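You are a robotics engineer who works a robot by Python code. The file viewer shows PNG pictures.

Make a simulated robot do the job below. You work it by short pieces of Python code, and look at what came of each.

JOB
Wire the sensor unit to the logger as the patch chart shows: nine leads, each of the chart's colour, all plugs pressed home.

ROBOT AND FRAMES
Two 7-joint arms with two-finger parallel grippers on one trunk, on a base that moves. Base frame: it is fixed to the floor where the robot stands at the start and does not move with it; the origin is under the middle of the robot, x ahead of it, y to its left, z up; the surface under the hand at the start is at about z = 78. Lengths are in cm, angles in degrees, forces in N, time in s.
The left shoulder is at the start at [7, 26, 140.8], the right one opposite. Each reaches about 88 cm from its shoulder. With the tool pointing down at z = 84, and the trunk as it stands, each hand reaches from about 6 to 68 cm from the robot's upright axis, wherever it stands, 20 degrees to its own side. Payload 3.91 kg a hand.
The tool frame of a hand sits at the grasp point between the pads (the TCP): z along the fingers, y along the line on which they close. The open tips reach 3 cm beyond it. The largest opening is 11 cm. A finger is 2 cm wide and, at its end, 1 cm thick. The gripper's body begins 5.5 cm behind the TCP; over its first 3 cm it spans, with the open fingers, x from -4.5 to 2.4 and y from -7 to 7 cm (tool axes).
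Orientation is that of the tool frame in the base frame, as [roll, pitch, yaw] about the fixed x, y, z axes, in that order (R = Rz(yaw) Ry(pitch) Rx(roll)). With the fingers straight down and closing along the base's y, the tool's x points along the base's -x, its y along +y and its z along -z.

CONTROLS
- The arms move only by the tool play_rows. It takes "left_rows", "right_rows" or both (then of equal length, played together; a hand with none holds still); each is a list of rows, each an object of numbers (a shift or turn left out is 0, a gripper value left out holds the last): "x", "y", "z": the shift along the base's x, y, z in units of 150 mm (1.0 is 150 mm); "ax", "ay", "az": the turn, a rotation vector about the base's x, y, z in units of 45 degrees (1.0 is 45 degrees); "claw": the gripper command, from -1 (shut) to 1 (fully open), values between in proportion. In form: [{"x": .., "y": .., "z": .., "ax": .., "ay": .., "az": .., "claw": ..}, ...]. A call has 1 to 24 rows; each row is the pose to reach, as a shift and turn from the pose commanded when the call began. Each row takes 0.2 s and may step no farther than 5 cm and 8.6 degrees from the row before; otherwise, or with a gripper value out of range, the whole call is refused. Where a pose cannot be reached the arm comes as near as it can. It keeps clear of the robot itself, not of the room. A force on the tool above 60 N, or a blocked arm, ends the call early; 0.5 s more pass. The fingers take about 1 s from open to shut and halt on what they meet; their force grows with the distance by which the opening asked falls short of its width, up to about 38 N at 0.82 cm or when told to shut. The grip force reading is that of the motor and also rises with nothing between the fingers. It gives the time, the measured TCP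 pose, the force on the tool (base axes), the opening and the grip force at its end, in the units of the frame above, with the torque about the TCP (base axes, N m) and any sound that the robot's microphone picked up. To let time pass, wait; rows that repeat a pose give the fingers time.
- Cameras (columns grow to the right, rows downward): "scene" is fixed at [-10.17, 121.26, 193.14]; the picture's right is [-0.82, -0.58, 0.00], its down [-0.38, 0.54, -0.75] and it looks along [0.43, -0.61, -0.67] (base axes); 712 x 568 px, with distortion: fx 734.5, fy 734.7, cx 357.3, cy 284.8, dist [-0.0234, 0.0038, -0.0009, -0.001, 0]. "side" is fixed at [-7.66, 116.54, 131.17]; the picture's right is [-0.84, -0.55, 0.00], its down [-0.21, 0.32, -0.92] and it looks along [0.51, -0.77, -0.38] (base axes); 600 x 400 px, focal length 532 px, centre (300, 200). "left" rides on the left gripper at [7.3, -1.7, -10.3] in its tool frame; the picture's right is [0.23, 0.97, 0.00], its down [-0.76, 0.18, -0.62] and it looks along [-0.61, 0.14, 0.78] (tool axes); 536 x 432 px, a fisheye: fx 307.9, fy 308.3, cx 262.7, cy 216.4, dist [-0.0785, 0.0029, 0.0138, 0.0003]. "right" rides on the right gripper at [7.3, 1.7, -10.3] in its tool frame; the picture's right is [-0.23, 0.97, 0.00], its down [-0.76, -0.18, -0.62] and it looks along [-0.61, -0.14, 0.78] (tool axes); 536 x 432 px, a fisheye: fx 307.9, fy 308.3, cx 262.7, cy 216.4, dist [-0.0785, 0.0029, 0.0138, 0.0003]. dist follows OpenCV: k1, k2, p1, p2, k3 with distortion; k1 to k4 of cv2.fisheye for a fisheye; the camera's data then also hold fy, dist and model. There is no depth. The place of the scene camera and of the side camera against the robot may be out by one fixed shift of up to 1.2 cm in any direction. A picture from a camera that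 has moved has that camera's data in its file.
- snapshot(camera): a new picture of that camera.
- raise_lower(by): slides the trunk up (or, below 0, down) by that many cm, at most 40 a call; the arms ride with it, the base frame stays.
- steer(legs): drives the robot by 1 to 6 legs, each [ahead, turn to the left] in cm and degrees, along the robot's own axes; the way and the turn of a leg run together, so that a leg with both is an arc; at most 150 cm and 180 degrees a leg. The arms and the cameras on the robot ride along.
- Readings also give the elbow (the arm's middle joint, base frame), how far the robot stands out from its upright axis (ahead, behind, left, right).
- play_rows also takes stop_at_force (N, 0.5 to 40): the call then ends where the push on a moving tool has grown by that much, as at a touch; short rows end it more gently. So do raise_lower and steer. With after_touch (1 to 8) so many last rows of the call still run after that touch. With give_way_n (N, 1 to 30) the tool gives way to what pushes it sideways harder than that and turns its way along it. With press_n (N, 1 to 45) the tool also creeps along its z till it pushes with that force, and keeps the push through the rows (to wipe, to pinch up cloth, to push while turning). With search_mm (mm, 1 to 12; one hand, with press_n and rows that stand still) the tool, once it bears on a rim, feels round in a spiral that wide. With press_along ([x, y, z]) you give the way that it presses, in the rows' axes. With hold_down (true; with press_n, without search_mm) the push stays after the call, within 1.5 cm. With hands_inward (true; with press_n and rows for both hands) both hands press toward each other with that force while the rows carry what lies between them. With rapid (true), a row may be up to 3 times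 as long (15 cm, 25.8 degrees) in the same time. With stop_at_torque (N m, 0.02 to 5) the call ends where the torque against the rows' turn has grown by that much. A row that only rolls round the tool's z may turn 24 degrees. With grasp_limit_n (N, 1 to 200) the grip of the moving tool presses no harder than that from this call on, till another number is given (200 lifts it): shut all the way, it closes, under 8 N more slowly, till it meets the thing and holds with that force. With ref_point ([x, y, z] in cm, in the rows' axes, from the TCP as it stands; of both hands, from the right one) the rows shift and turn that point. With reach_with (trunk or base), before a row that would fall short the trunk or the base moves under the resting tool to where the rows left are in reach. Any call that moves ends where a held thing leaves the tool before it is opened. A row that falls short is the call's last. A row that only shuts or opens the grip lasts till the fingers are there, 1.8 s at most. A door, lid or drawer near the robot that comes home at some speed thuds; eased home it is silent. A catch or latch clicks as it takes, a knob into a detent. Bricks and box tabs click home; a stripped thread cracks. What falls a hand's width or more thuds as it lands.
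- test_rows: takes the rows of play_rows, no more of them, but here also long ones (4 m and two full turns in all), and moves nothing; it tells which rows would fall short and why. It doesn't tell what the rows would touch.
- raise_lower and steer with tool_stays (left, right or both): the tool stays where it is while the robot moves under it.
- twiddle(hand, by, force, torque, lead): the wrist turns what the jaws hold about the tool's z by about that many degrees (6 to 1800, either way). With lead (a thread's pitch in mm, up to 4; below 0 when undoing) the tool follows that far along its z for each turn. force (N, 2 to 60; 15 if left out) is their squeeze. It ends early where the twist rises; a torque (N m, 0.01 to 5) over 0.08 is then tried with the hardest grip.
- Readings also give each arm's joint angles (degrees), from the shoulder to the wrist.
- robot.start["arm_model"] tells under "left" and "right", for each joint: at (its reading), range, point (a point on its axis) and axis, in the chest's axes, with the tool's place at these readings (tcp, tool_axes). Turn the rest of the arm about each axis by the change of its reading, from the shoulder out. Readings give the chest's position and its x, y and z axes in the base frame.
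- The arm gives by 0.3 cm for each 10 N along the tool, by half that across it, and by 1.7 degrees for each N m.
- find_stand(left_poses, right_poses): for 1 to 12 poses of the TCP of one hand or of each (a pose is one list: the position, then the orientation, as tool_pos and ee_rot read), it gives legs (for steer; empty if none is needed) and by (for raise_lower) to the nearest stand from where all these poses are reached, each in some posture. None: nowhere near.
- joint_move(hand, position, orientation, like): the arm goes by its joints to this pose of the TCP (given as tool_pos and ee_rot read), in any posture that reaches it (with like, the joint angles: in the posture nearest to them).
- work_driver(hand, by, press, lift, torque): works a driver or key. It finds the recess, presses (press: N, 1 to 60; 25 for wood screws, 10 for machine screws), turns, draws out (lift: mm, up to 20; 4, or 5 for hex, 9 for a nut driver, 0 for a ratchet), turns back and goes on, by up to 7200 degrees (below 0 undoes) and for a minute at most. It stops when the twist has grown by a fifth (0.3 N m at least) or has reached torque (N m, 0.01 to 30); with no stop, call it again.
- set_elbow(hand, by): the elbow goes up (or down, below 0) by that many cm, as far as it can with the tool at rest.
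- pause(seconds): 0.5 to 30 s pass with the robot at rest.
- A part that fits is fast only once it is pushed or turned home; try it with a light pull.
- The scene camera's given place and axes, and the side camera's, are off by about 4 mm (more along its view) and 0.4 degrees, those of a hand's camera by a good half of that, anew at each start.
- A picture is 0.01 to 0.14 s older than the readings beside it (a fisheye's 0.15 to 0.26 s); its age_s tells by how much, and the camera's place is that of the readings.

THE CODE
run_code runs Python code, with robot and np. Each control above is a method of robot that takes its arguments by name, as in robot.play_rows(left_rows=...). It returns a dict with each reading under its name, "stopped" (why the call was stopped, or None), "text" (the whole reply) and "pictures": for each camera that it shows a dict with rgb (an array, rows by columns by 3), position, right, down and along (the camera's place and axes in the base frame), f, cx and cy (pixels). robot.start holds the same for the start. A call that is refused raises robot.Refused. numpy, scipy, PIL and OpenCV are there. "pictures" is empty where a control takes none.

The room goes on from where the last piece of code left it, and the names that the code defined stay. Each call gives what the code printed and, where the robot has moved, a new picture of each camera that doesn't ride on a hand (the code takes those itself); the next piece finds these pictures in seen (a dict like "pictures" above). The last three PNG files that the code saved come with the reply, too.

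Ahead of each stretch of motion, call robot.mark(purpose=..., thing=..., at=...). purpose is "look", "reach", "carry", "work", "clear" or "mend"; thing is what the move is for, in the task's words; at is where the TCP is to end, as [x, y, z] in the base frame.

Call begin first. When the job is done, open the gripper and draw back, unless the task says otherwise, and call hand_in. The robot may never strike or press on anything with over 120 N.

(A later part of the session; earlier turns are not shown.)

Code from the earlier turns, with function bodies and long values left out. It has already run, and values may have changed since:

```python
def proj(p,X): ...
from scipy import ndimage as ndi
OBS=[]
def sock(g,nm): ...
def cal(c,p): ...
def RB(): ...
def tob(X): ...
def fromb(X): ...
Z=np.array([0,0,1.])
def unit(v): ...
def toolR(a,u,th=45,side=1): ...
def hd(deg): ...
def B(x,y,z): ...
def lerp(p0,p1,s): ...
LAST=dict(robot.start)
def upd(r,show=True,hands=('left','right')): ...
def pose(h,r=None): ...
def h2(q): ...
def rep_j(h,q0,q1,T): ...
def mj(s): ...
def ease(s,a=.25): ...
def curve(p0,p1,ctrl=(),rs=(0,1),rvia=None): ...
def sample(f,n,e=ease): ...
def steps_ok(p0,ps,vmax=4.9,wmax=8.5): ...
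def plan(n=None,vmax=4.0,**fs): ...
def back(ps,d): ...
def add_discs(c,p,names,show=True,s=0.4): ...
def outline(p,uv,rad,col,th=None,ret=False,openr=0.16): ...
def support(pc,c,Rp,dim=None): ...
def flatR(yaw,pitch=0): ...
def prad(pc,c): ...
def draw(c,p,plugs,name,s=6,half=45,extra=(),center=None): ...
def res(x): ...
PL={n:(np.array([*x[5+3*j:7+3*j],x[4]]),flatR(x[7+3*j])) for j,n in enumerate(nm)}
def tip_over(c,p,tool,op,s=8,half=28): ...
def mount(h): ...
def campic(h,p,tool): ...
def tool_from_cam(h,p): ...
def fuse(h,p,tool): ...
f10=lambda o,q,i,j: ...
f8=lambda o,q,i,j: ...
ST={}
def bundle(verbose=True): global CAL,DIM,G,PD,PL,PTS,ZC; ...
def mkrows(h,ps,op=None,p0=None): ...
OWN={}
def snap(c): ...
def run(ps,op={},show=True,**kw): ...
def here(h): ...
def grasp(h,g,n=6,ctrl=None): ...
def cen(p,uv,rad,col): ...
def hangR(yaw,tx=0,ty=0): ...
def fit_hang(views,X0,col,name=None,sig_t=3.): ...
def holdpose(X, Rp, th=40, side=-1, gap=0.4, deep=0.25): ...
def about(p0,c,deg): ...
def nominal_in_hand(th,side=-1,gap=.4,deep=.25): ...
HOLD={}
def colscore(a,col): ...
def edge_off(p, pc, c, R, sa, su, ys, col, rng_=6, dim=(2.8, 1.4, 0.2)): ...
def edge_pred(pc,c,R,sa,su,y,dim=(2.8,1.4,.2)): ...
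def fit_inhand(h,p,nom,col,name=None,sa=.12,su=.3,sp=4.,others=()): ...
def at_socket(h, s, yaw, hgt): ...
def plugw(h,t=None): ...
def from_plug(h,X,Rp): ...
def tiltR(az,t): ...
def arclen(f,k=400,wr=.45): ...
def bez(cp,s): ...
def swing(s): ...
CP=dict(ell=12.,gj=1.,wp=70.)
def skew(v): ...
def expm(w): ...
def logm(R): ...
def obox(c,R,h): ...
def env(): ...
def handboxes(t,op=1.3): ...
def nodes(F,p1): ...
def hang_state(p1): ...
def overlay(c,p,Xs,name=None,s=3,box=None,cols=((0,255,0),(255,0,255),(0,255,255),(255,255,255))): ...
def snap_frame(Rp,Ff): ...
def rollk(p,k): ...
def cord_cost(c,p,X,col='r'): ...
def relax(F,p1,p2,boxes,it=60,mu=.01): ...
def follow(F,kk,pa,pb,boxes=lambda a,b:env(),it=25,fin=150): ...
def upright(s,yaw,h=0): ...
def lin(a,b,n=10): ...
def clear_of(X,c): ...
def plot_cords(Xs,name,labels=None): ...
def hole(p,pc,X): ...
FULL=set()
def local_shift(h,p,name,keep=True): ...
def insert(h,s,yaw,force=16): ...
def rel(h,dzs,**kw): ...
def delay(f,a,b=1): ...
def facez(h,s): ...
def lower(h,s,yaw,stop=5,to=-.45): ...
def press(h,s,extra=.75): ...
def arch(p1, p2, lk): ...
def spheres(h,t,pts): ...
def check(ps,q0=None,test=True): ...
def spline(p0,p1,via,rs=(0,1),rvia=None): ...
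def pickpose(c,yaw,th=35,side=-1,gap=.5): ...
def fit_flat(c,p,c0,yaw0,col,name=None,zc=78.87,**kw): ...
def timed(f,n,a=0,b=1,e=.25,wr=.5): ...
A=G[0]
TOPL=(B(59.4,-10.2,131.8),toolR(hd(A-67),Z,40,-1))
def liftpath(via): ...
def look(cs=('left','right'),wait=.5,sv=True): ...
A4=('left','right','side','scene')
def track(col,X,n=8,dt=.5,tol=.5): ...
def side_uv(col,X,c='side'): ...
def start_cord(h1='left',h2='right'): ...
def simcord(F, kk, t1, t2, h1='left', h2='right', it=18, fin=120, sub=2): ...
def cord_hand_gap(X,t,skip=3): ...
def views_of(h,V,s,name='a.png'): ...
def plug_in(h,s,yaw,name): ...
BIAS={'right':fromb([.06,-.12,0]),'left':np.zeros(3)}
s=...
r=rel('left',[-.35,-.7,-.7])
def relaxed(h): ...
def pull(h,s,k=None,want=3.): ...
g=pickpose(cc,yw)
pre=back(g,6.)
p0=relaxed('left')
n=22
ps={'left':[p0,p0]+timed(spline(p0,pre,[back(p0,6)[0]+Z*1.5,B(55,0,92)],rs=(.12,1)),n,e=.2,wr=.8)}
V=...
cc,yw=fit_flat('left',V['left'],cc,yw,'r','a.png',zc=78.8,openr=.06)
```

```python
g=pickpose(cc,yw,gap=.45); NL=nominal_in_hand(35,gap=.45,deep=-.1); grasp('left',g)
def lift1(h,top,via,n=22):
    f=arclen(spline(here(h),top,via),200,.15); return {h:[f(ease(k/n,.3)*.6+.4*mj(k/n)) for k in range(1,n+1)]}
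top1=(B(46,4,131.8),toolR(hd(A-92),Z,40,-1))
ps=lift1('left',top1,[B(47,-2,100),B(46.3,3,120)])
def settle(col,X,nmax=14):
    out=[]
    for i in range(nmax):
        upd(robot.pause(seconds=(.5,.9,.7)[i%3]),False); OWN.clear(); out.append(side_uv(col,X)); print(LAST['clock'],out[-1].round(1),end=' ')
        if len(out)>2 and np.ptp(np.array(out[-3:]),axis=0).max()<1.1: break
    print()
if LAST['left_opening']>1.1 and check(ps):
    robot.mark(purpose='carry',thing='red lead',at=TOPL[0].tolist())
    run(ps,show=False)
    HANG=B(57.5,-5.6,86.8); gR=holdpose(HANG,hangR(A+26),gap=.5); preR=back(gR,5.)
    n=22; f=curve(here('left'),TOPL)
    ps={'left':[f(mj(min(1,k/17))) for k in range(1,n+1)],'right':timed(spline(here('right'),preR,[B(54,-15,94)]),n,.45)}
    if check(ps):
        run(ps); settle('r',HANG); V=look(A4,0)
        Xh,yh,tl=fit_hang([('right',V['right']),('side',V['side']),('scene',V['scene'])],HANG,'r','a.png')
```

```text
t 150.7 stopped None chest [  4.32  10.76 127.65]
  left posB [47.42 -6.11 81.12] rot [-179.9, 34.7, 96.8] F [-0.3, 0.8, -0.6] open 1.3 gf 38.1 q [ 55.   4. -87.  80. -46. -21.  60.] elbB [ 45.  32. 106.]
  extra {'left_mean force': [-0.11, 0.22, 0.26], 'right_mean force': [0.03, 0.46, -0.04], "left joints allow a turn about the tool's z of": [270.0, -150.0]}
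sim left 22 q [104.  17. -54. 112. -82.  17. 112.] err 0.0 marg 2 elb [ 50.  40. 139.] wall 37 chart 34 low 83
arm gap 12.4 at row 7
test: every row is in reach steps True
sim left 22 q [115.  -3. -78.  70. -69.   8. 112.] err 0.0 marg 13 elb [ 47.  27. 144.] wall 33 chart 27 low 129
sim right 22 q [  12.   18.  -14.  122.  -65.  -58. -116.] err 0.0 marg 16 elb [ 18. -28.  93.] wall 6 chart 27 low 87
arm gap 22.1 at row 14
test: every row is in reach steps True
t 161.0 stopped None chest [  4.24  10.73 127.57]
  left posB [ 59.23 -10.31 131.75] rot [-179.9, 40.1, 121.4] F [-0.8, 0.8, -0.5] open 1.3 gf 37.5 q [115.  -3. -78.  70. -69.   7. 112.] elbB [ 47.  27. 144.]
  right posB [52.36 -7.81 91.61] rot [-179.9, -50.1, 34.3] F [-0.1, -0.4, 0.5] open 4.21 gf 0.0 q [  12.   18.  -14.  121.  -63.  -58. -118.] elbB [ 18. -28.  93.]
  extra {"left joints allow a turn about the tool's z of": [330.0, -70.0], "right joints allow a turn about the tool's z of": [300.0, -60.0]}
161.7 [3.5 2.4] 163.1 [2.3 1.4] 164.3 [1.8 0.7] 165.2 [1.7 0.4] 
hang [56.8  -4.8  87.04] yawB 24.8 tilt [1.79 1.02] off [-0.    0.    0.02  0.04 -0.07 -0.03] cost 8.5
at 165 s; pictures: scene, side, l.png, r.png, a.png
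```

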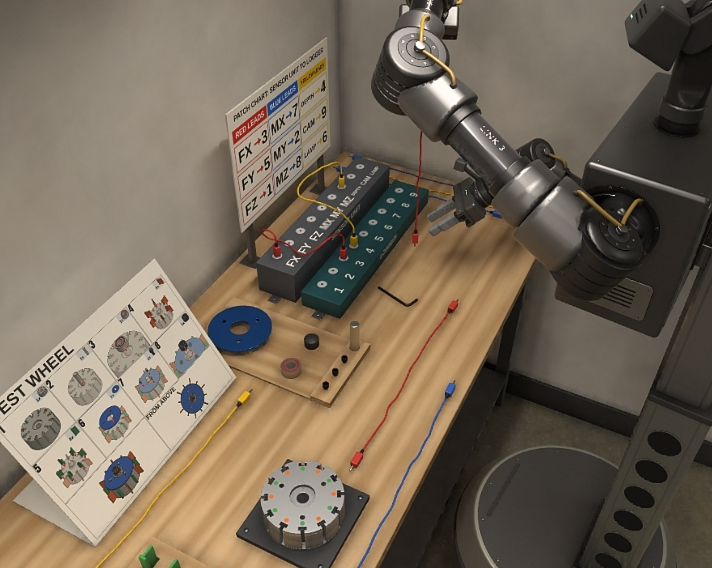

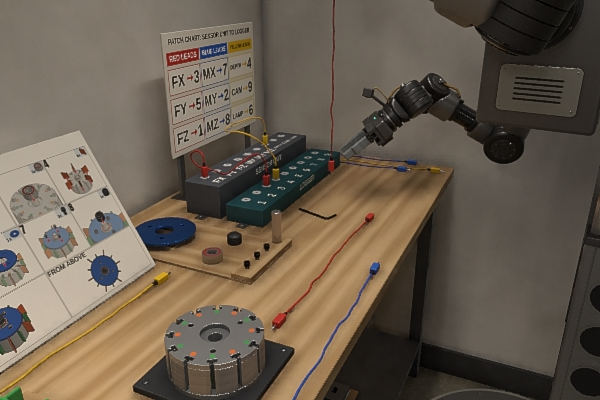

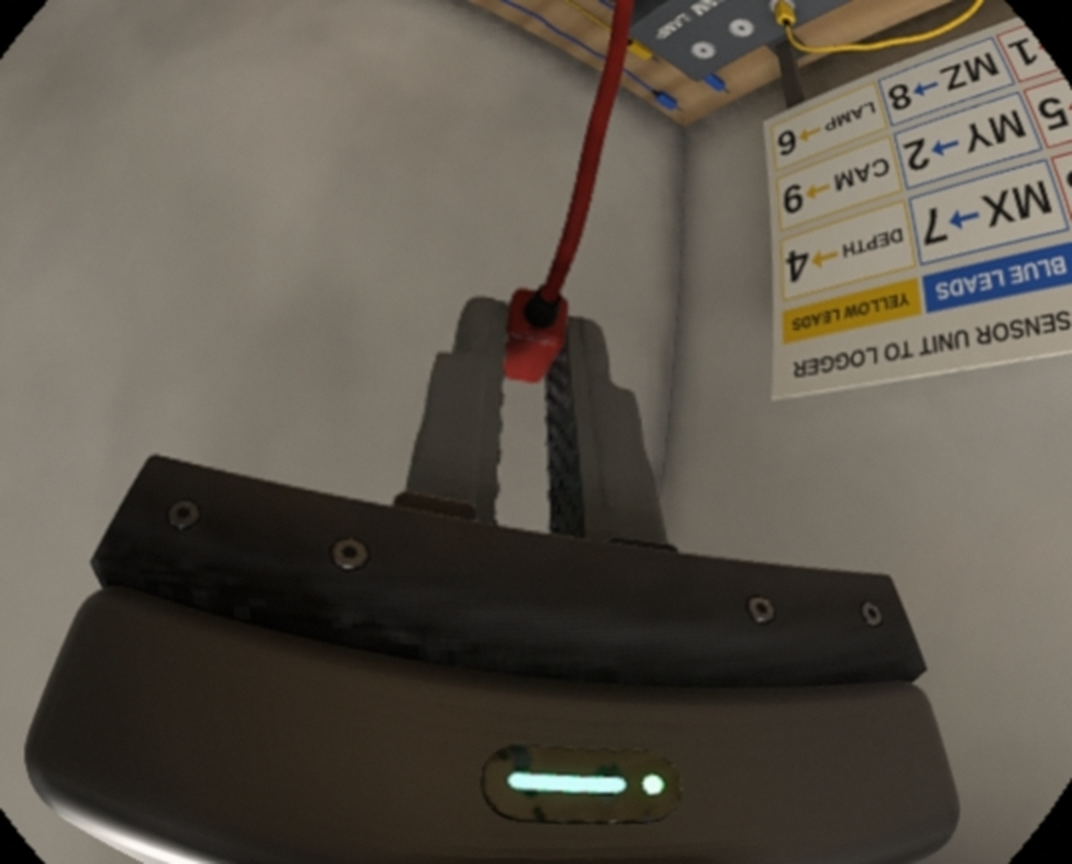

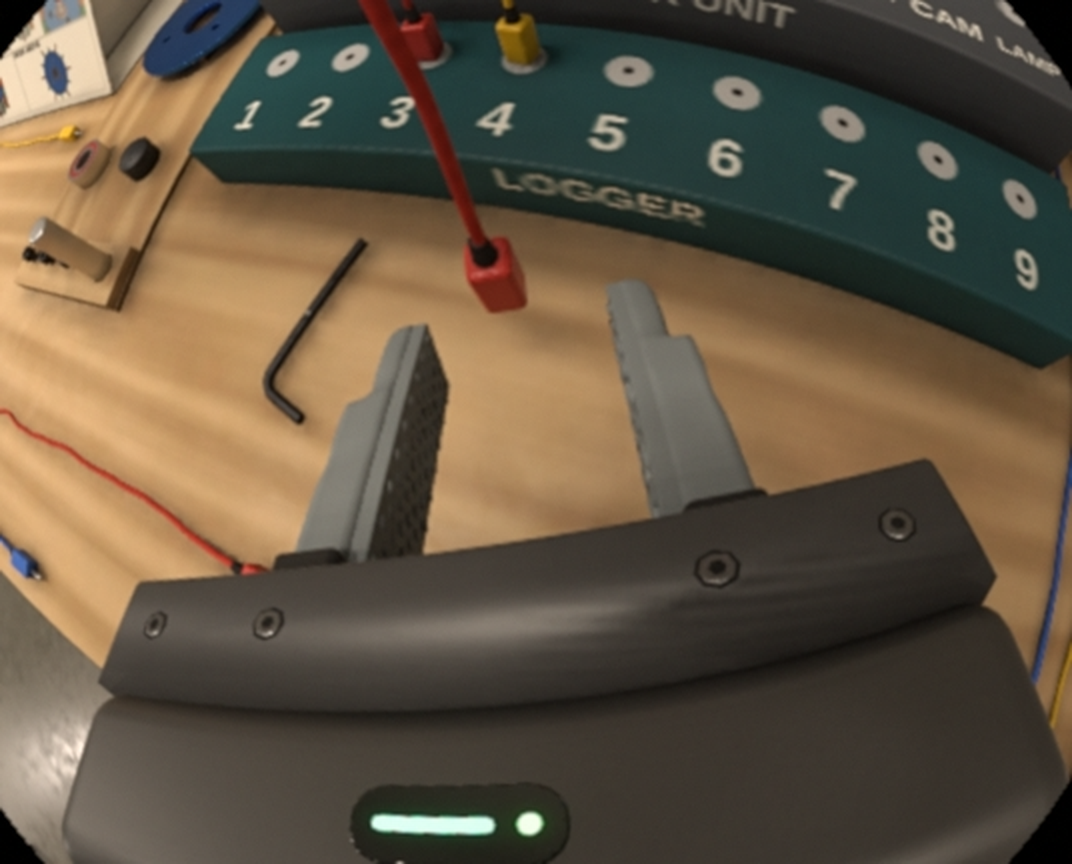

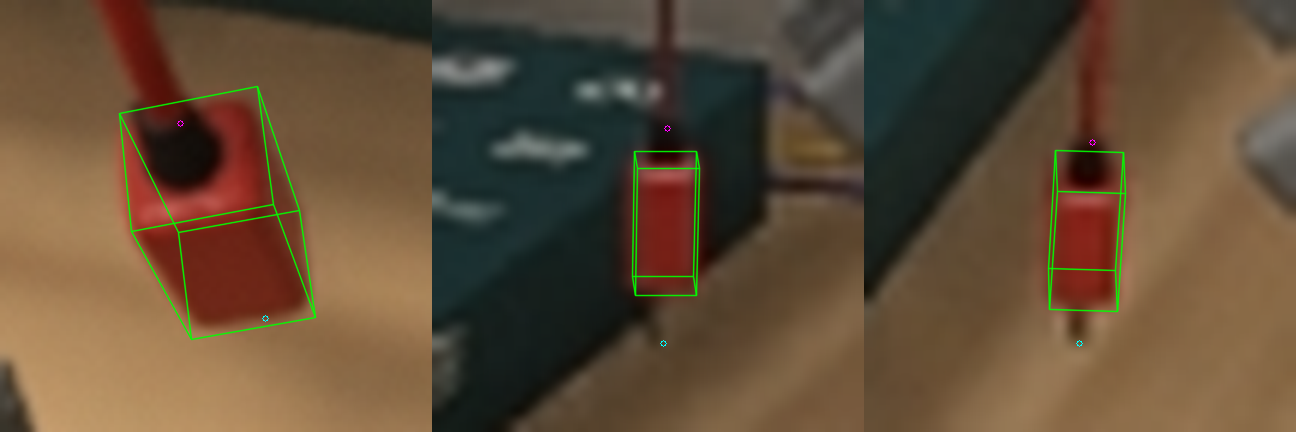

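```python
cam=V['right']['position']; Xh=Xh+unit(Xh-cam)*.15
gR=holdpose(Xh,hangR(yh+.6),gap=.5); NR=nominal_in_hand(40,gap=.5)
robot.mark(purpose='reach',thing='red lead',at=gR[0].tolist()); grasp('right',gR,5,ctrl=[])
V=look(A4,.5,False)
HOLD['right']=fit_inhand('right',V['right'],NR,'r','a.png',sp=.6,others=[('side',V['side']),('scene',V['scene'])])
HOLD['left']=fit_inhand('left',V['left'],NL,'r',sa=.2,su=.1,sp=.5)
def plugbox(pw): return [obox(pw[0]+pw[1][:,0]*.3,pw[1],(1.9,.7,.7))]
def sim1(F,kk,ts,fixed,h,first=True,it=30,fin=200):
    # hand h moves through ts; the other plug is fixed
    prev=ts[0]
    for t in ts:
        for s_ in(.5,1):
            a_=lerp(prev,t,s_); pw=plugw(h,a_); bx=env()+handboxes(a_)+plugbox(pw)+SEATED()
            F=relax(F,pw,rollk(fixed,kk),bx,it) if first else relax(F,fixed,rollk(pw,kk),bx,it)
        prev=t
    F=relax(F,pw,rollk(fixed,kk),bx,fin) if first else relax(F,fixed,rollk(pw,kk),bx,fin)
    return F,nodes(F,pw if first else fixed)
def SEATED(): return [obox(sock(G,n)+Z*1.2,RB(),(.7,.7,1.8)) for n in FULL]
FH,kk=start_cord(); L5=sock(G,'L5'); S2=sock(G,'S2'); o1=[];o2=[];lb=[]
for y2,hy in((5,-30),(5,0),(5,20),(25,20),(-10,-35)):
    ir=at_socket('right',L5,y2,0); ml=(B(66,4,120),toolR(hd(A-75),Z,40,-1))
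    F,X=simcord(FH,kk,timed(curve(here('left'),ml),8),timed(curve(here('right'),ir,[B(68,-6,92)]),8))
    hl=at_socket('left',S2,hy,3.3); t2=timed(curve(ml,hl,[B(76,12,108)]),20,wr=1.5); fx=plugw('right',ir)
    F,X=sim1(F,kk,t2,fx,'left'); il=at_socket('left',S2,hy,0); F,X=sim1(F,kk,lin(hl,il,3),fx,'left'); o1.append(X); lb.append((y2,hy)); print(y2,hy,'clear',clear_of(X,plugw('left',il)[0]))
    pw=plugw('left',il); F=relax(F,pw,rollk(fx,kk),env()+plugbox(pw)+SEATED(),400); o2.append(nodes(F,pw))
plot_cords(o1,'b.png',lb); plot_cords(o2,'c.png',lb)
```

```text
t 167.8 stopped None chest [  4.24  10.72 127.56]
  right posB [55.05 -5.48 88.69] rot [180.0, -50.2, 33.8] F [0.4, -0.4, -0.1] open 1.32 gf 38.6 q [  10.   12.  -16.  113.  -45.  -58. -139.] elbB [ 17. -24.  91.]
  extra {'left_mean force': [0.07, 0.05, -0.23], 'right_mean force': [0.07, -0.01, 0.09], "right joints allow a turn about the tool's z of": [80.0, -60.0]}
inhand right da,du,pitch [ 0.12 -0.08  0.84] res px [ 0.1 -0.   0.5  0.  -0.1  0.   0.1  2.4] [-1, -1, -1, 1, 1, 1, 1, 1]
inhand left da,du,pitch [ 0.15 -0.05  0.28] res px [ 0.5  0.3 -0.3  0.5 -0.2 -0.1  0.3  0.1] [-1, -1, -1, 1, 1, 1, 1, 1]
5 -30 clear 8.877024699534902
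5 0 clear 8.159406646664365
5 20 clear 7.2008075605396895
25 20 clear 8.15585129059164
-10 -35 clear 9.90250918656979
at 168 s; pictures: scene, side, a.png, b.png, c.png
```

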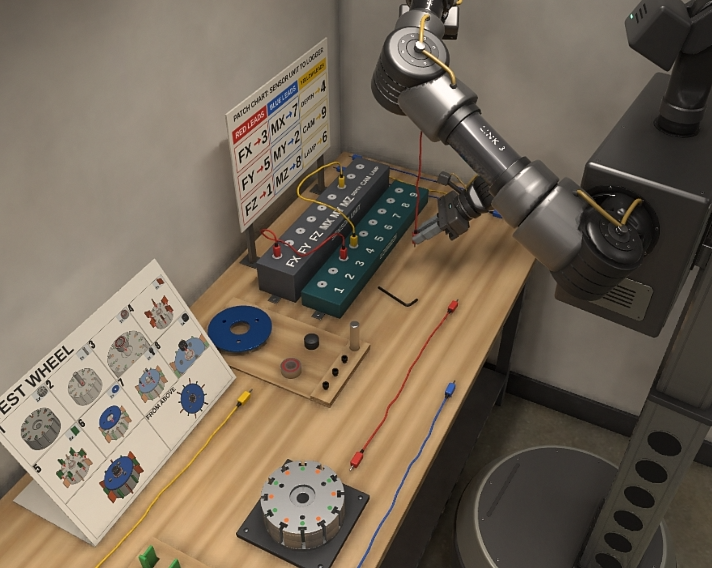

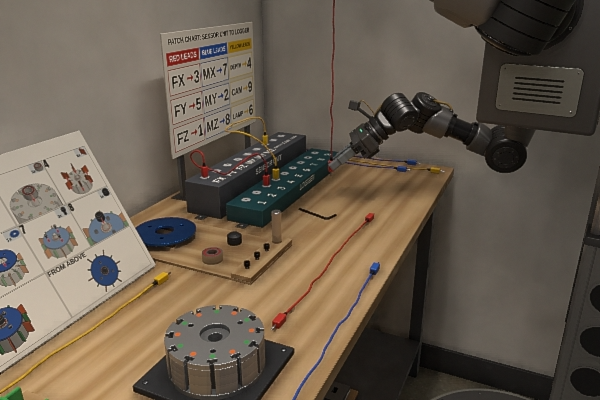

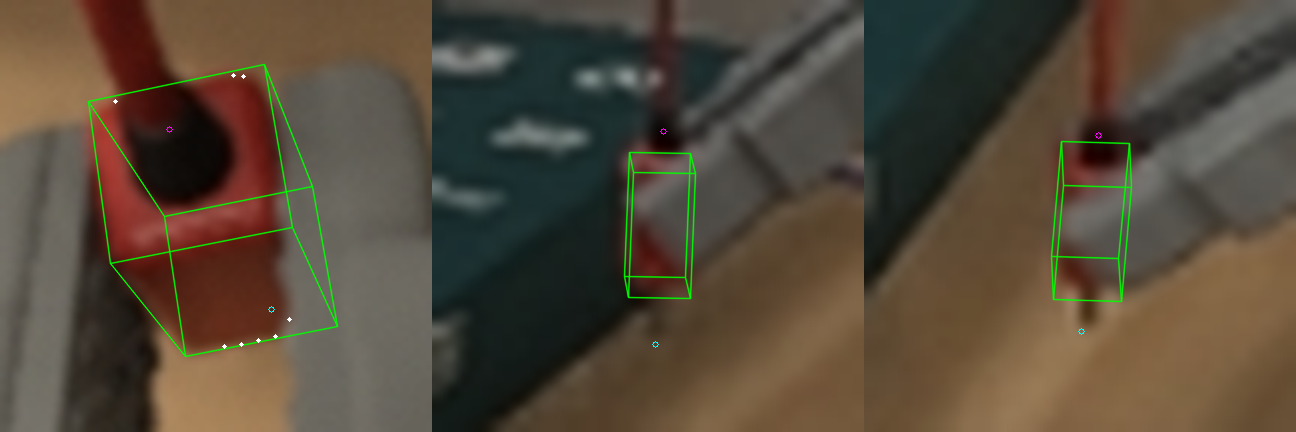

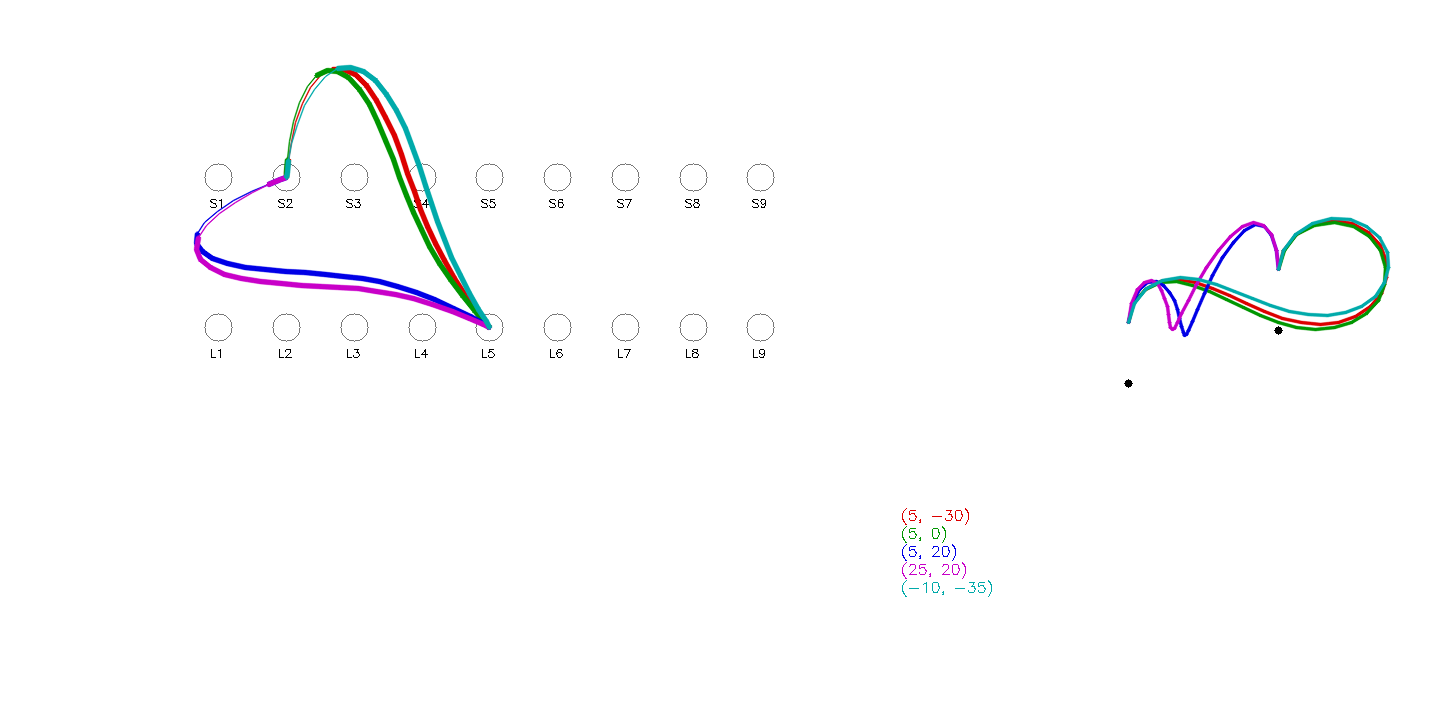

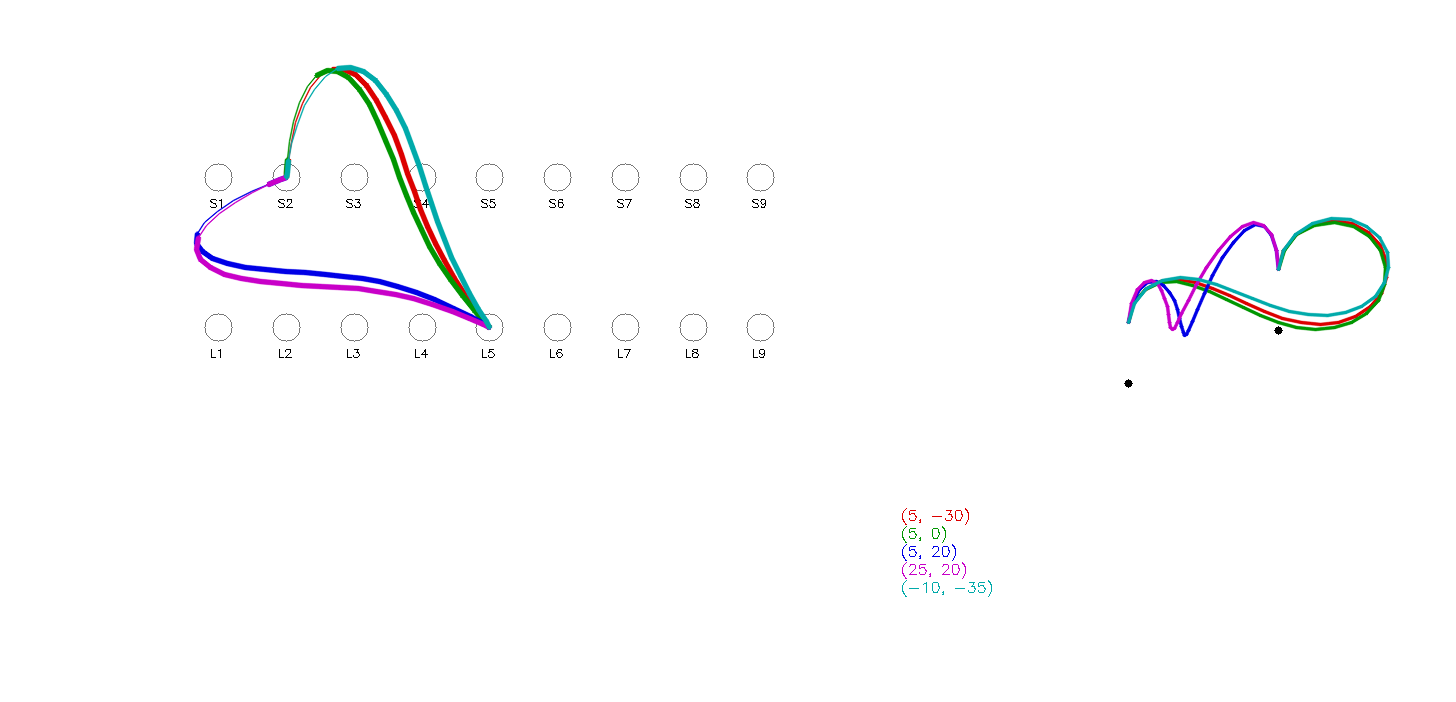

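```python
pics=[];seen_=set()
for o in OBS:
    if id(o[1]) not in seen_ and o[0] in('left','right'): seen_.add(id(o[1])); pics.append((o[0],o[1]))
print([(c,tob(p['own'][0]).round(0).tolist()) for c,p in pics])
def carve(views,col,box,step=.3,thr=None,need=None):
    gx=np.mgrid[box[0]:box[1]:step,box[2]:box[3]:step,box[4]:box[5]:step].reshape(3,-1).T; X=fromb(gx); cnt=np.zeros(len(X)); vis=np.zeros(len(X))
    for c,p in views:
        m=colscore(p['rgb'],col)>(thr or {'r':.17,'y':.12,'b':.12}[col]); dt=ndi.distance_transform_edt(~m); pc=cal(c,p); uv=proj(pc,X); H_,W_=m.shape
        k=(uv[:,0]>0)&(uv[:,0]<W_-1)&(uv[:,1]>0)&(uv[:,1]<H_-1); d=np.full(len(X),9.); d[k]=dt[uv[k,1].round().astype(int),uv[k,0].round().astype(int)]*np.linalg.norm(X[k]-pc['position'],axis=1)/pc['f']
        vis+=k; cnt+=k&(d<.2)
    return gx[(cnt>=(need or len(views)))]
vs=[[p for p in pics if p[0]=='left'][-1],[p for p in pics if p[0]=='right'][-1],('side',V['side']),('scene',V['scene'])]
q=carve([vs[0],vs[2],vs[3]],'r',(70,90,3,22,86,97))
for x in np.arange(72,90,1.5):
    k=q[(np.abs(q[:,0]-x)<.3)]; 
    if len(k): print(x,np.unique((k[:,1:]).round(0),axis=0).tolist())
print('S2',tob(S2))
```

```text
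[('left', [59.0, 12.0, 107.0]), ('right', [28.0, -15.0, 112.0]), ('left', [63.0, 25.0, 94.0]), ('right', [32.0, -4.0, 99.0]), ('right', [50.0, -14.0, 91.0]), ('right', [52.0, -7.0, 91.0]), ('left', [80.0, 15.0, 93.0]), ('right', [62.0, -5.0, 90.0]), ('left', [80.0, 17.0, 92.0]), ('right', [66.0, -6.0, 91.0]), ('right', [69.0, 5.0, 89.0]), ('left', [54.0, 30.0, 100.0]), ('right', [62.0, -21.0, 95.0]), ('right', [80.0, -17.0, 93.0]), ('left', [68.0, -0.0, 89.0])]
72.0 [[11.0, 92.0], [12.0, 91.0], [12.0, 92.0], [13.0, 91.0], [13.0, 92.0], [14.0, 91.0]]
78.0 [[13.0, 87.0]]
79.5 [[12.0, 87.0]]
82.5 [[14.0, 87.0], [14.0, 88.0], [14.0, 89.0], [15.0, 87.0], [15.0, 88.0], [15.0, 89.0], [15.0, 90.0], [16.0, 87.0], [16.0, 88.0], [16.0, 89.0]]
84.0 [[10.0, 87.0], [11.0, 86.0], [11.0, 87.0], [12.0, 86.0]]
85.5 [[11.0, 86.0], [11.0, 87.0]]
S2 [82.32  9.95 86.54]
at 168 s; pictures: none, as the robot has not moved
```

```python
YR=22; hr=at_socket('right',L5,YR,3.3); ml=(B(65,3,122),toolR(hd(A-75),Z,40,-1))
ps={'right':timed(curve(here('right'),hr,[B(62,-6,92),B(68,-6.5,93)]),11),'left':timed(curve(here('left'),ml,[B(61,-6,129)]),11)}
if check(ps):
    robot.mark(purpose='carry',thing='red lead to logger 5',at=at_socket('right',L5,YR,0)[0].tolist())
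    run(ps); V=look(A4)
    HOLD['right']=fit_inhand('right',V['right'],NR,'r',sp=.5); s=local_shift('right',V['right'],'L5'); views_of('right',V,s)
```

```text
sim left 11 q [102.  17. -80.  84. -64.   9.  95.] err 0.0 marg 15 elb [ 51.  40. 136.] wall 33 chart 21 low 123
sim right 11 q [  28.    8.  -20.   86.  -36.  -53. -145.] err 0.0 marg 27 elb [ 28. -23.  96.] wall 16 chart 20 low 85
arm gap 16.6 at row 7
test: every row is in reach steps True
t 171.6 stopped None chest [  4.15  10.84 127.67]
  right posB [69.15 -6.65 89.06] rot [179.9, -49.3, 30.6] F [0.5, 0.1, -0.3] open 1.31 gf 37.6 q [  28.    9.  -20.   85.  -36.  -52. -146.] elbB [ 28. -22.  96.]
  left posB [ 64.9    2.82 122.02] rot [-179.9, 40.0, 113.2] F [0.6, -0.5, 0.1] open 1.3 gf 38.2 q [102.  17. -81.  84. -64.  10.  95.] elbB [ 51.  40. 136.]
  extra {"left joints allow a turn about the tool's z of": [300.0, -80.0], "right joints allow a turn about the tool's z of": [70.0, -120.0]}
inhand right da,du,pitch [ 0.06 -0.1   0.25] res px [ 0.   0.4 -0.2 -0.3  0.1  0.3  1.6] [-1, -1, 1, 1, 1, 1, 1]
local L5 [ 0.06  0.13 -0.  ] [('L1', [0.0, -0.2]), ('L2', [-0.0, -0.1]), ('L6', [-0.1, 0.1]), ('L8', [-0.0, 0.4]), ('S2', [0.4, -0.1]), ('S3', [0.1, -0.1]), ('S4', [0.1, -0.1]), ('S5', [0.0, -0.1]), ('S6', [0.1, 0.0]), ('S8', [0.1, 0.1])]
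at 172 s; pictures: scene, side, l.png, r.png, a.png
```

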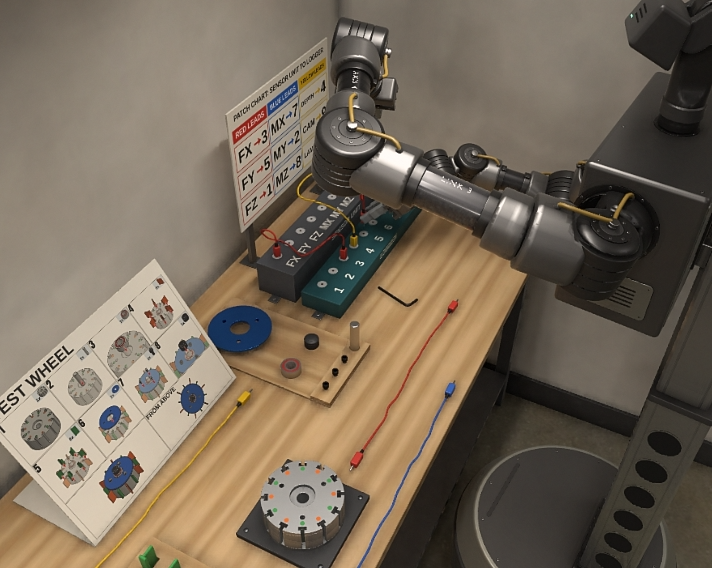

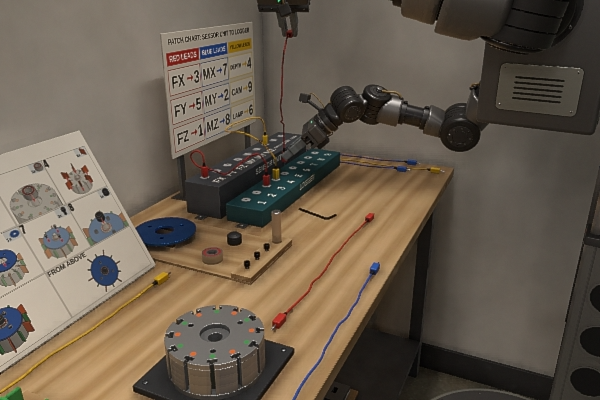

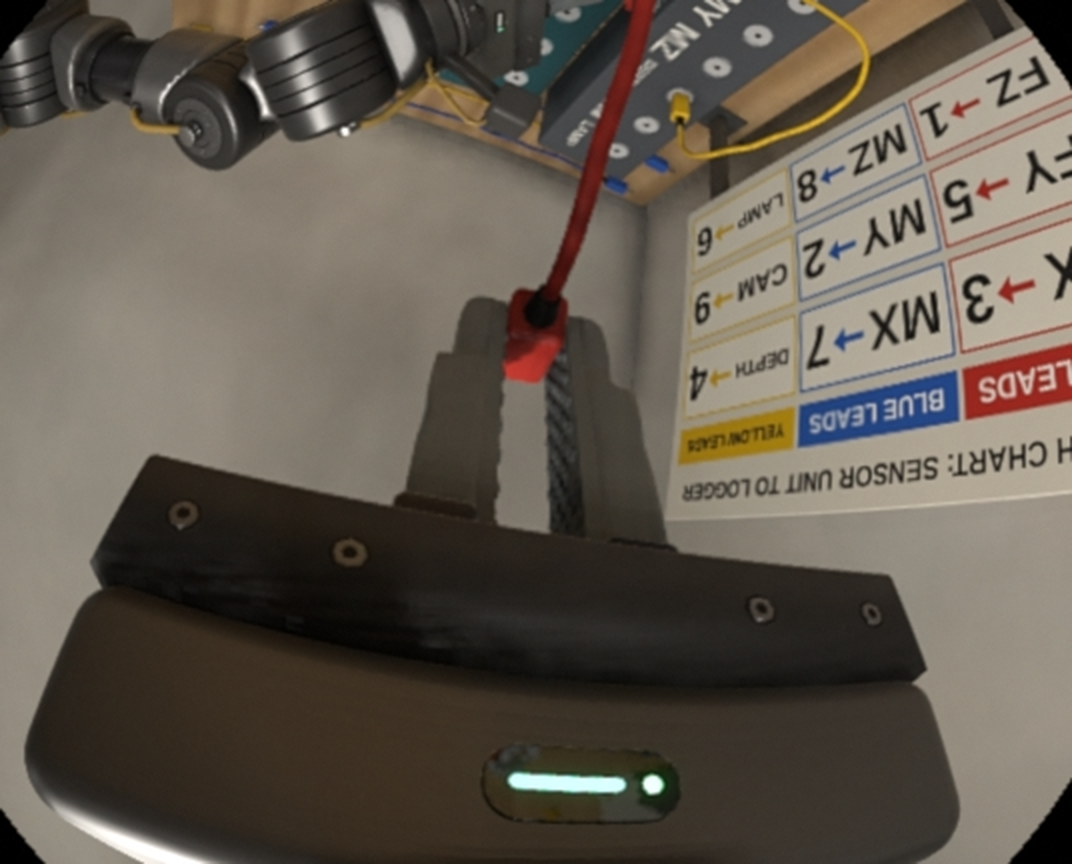

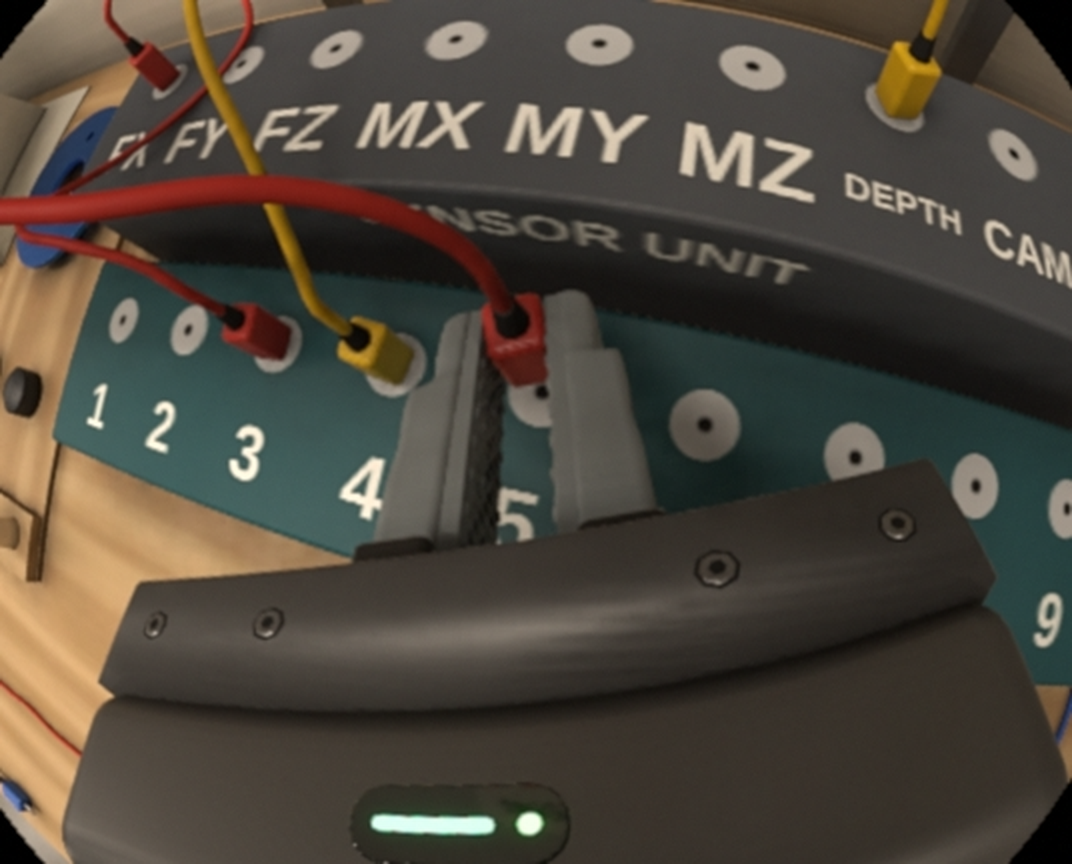

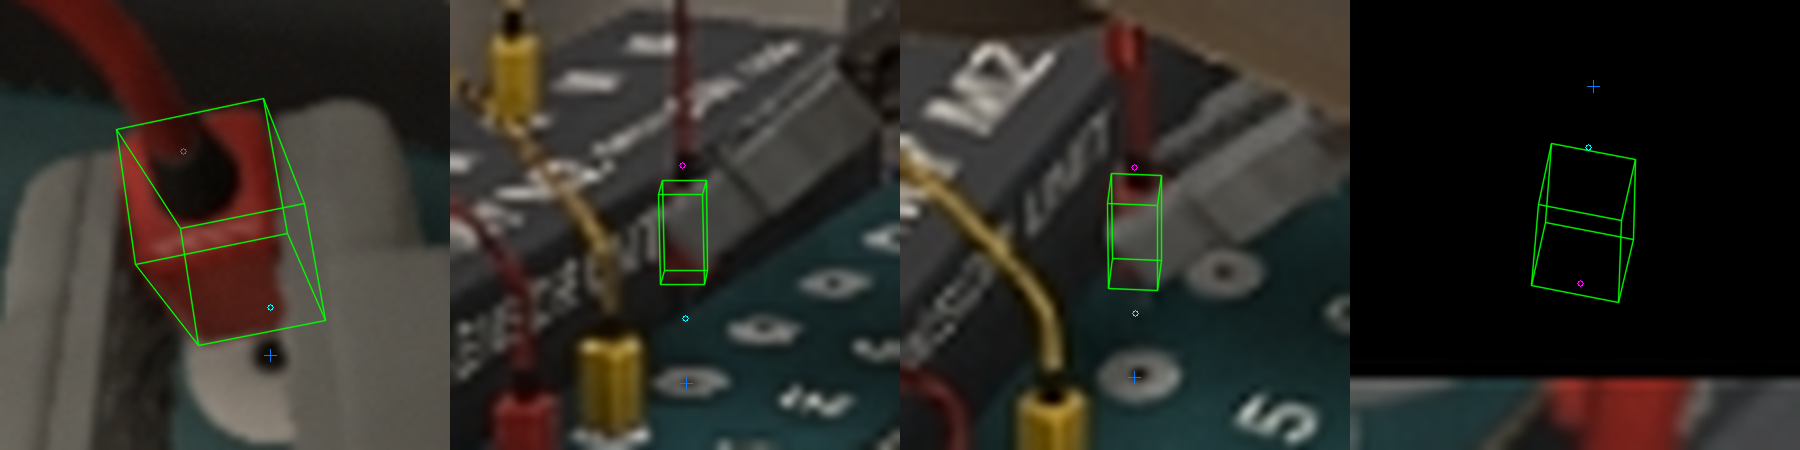

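```python
V5=V
robot.mark(purpose='work',thing='red plug into logger 5',at=at_socket('right',s,YR,0)[0].tolist())
s=s+BIAS['right']; plug_in('right',s,YR,'L5')
q=carve([('right',V5['right']),('side',V5['side']),('scene',V5['scene']),vs[0]],'r',(70,90,3,20,86.4,97),step=.2,thr=.11,need=4)
for x in np.arange(72,89,1.):
    k=q[(np.abs(q[:,0]-x)<.25)]
    k=k[(k[:,1]<14)|(x<81)]
    if len(k): print(x,k[:,1].min().round(1),k[:,1].max().round(1),'z',k[:,2].min().round(1),k[:,2].max().round(1))
```

```text
lower: face [-0.16  0.04  1.21] F [1.2, 0.5, 1.3] heard None | stopped in row 6 (right hand): the force on the tool changed by as much as was asked; the commanded pose now lies on the row's line, as far along as the tool got
ON THE RIM
72.0 10.0 13.6 z 91.2 92.4
73.0 12.4 14.8 z 90.4 91.4
74.0 12.4 15.4 z 89.6 90.2
75.0 13.4 15.0 z 88.6 89.4
76.0 13.4 14.8 z 88.0 88.6
77.0 13.2 14.4 z 87.4 88.0
78.0 12.4 13.6 z 87.0 87.6
79.0 11.8 13.0 z 86.6 87.4
80.0 11.4 12.2 z 86.6 87.0
83.0 10.4 11.0 z 86.6 87.0
84.0 10.4 11.0 z 86.6 87.2
85.0 10.6 11.4 z 86.4 87.6
86.0 11.2 11.2 z 86.8 87.0
at 174 s; pictures: scene, side
```

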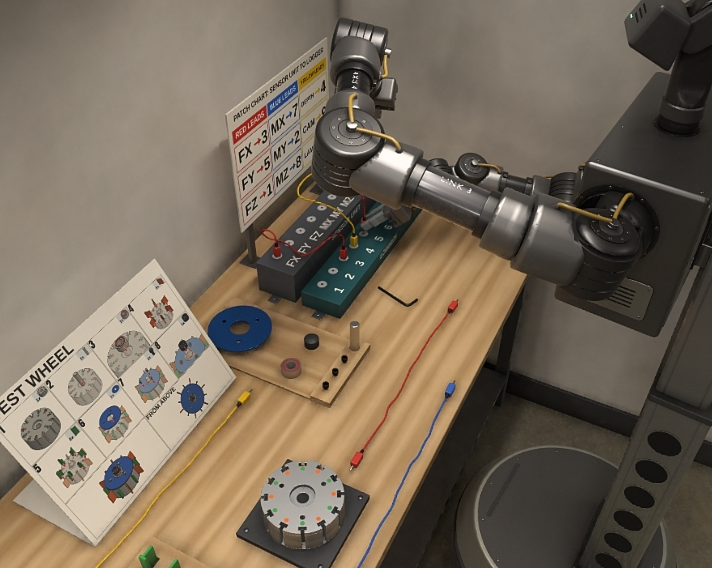

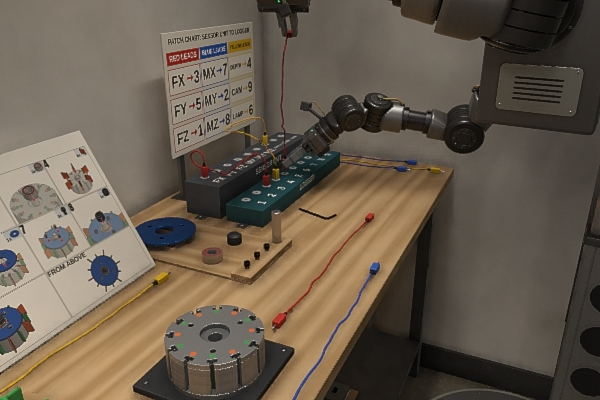

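```python
V=look(A4,.5,False); HOLD['right']=fit_inhand('right',V['right'],NR,'r',sp=.5); s2=local_shift('right',V['right'],'L5'); views_of('right',V,s2)
print('face vs local socket',facez('right',s2),'tilt',tob(plugw('right')[1][:,0]),LAST['right_mean force'])
```

```text
inhand right da,du,pitch [ 0.07 -0.09  0.27] res px [-0.   0.5 -0.  -0.1  0.  -0.   1.7] [-1, -1, 1, 1, 1, 1, 1]
local L5 [-0.02  0.04  0.12] [('L1', [0.1, 0.3]), ('L2', [0.2, 0.3]), ('L6', [0.1, 0.0]), ('L7', [-0.0, -0.1]), ('L8', [-0.0, -0.2]), ('S2', [0.5, 0.2]), ('S3', [0.1, 0.1]), ('S6', [-0.1, 0.0]), ('S8', [-0.2, -0.2])]
face vs local socket [-0.1  -0.11  1.25] tilt [ 0. -0. -1.] [1.3, 0.72, 1.52]
at 175 s; pictures: scene, side, a.png
```

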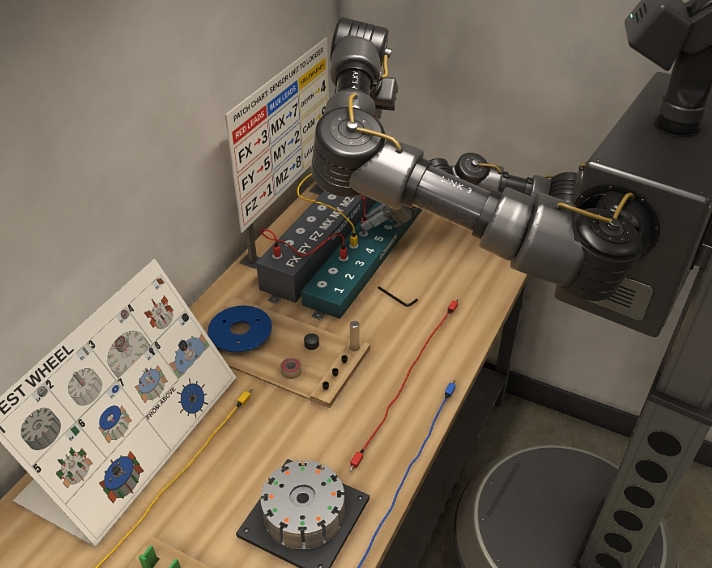

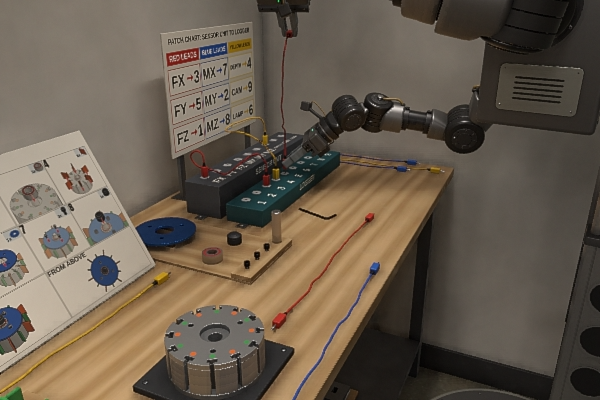

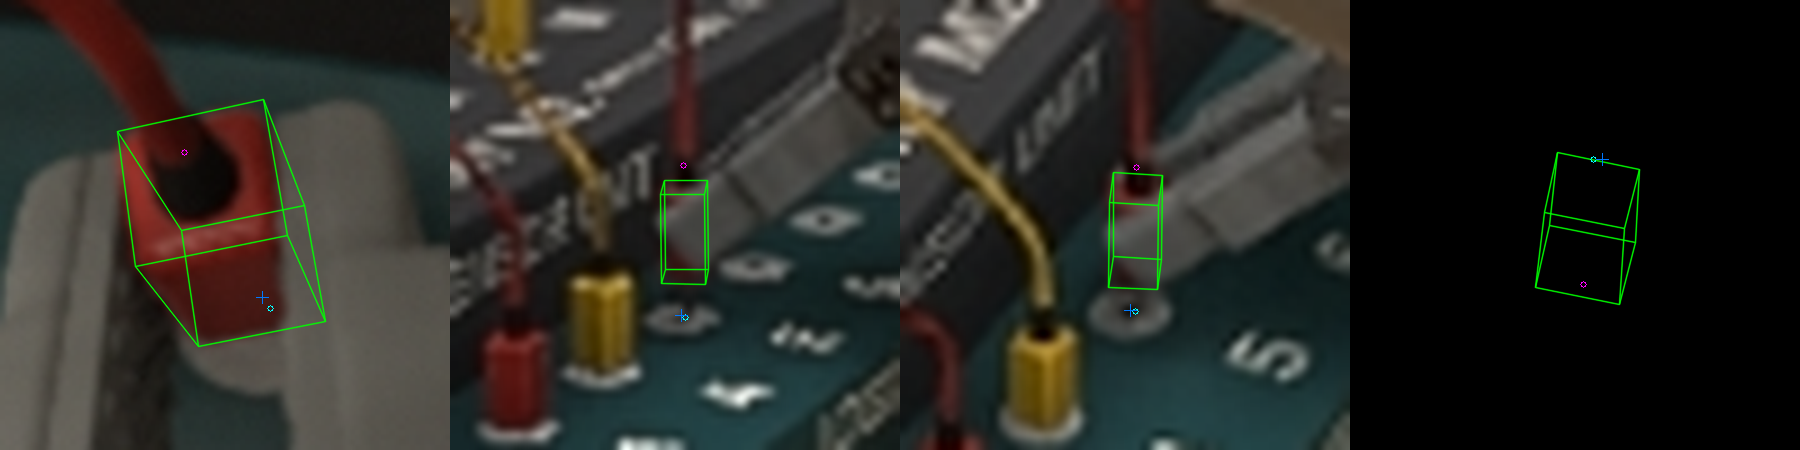

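```python
BIAS['right']=fromb([.07,0,0]); s=s2+BIAS['right']
ps={'right':[at_socket('right',s,YR,z) for z in(1.35,.9,.4,-.1,-.6,-1.)]}
r=run(ps,show=False,stop_at_force=20); print(facez('right',s),r['right_contact_force'],r.get('heard'),r['stopped'])
if r.get('heard'): pull('right',s); FULL.add('L5')
```

```text
[ 0.01  0.13 -0.19] [-0.6, -1.5, 17.9] snap None
pull: face [-0.11 -0.04 -0.15] F [-0.4, -2.32, -0.3] [0.1, -2.7, -1.2] heard None
at 177 s; pictures: scene, side
```

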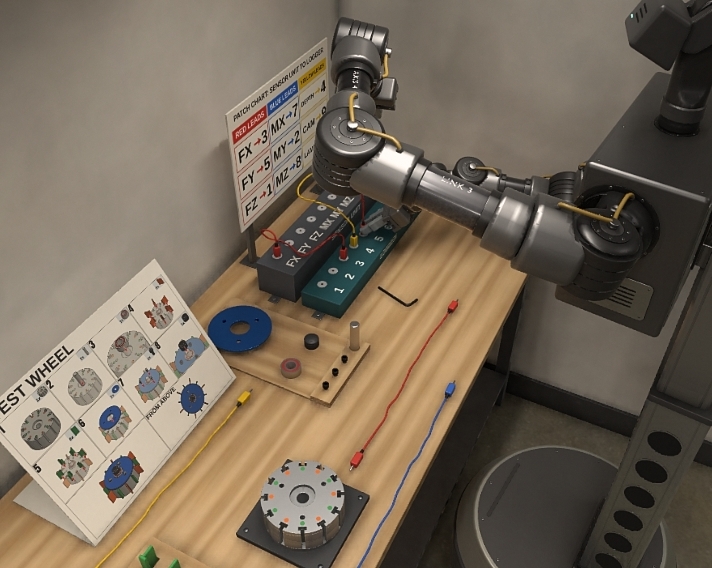

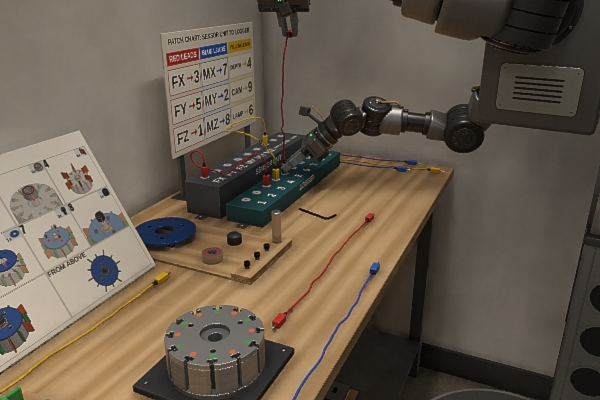

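```python
r=rel('right',[.14,.14,.14]); print(facez('right',s),r.get('right_mean force'))
fx=upright(L5,YR,-.15); ml=here('left')
F5,X=simcord(FH,kk,timed(curve(TOPL,ml),8),timed(curve(gR,here('right'),[B(68,-6,92)]),8))
o1=[];lb=[]
for hy,ctrl in((12,[B(76,12,108)]),(12,[B(68,2,108),B(79,8,102)]),(0,[B(68,2,108),B(79,8,102)]),(20,[B(70,4,112),B(79,8,102)])):
  for ell,gj in((9.2,1),(10.5,2.5)):
    CP.update(ell=ell,gj=gj); hl=at_socket('left',S2,hy,3.3); t2=timed(curve(ml,hl,ctrl),20,wr=1.5)
    F,X=sim1(F5,kk,t2,fx,'left'); o1.append(X); lb.append((hy,len(ctrl),ell,gj)); print(lb[-1],'clear %.1f'%clear_of(X,plugw('left',hl)[0]))
CP.update(ell=9.2,gj=1); plot_cords(o1,'b.png',lb)
```

```text
[-0.11 -0.04 -0.14] [0.73, -1.9, -5.19]
(12, 1, 9.2, 1) clear 7.4
(12, 1, 10.5, 2.5) clear 3.0
(12, 2, 9.2, 1) clear 7.4
(12, 2, 10.5, 2.5) clear 3.0
(0, 2, 9.2, 1) clear 6.8
(0, 2, 10.5, 2.5) clear 1.3
(20, 2, 9.2, 1) clear 7.8
(20, 2, 10.5, 2.5) clear 3.8
at 178 s; pictures: scene, side, b.png
```

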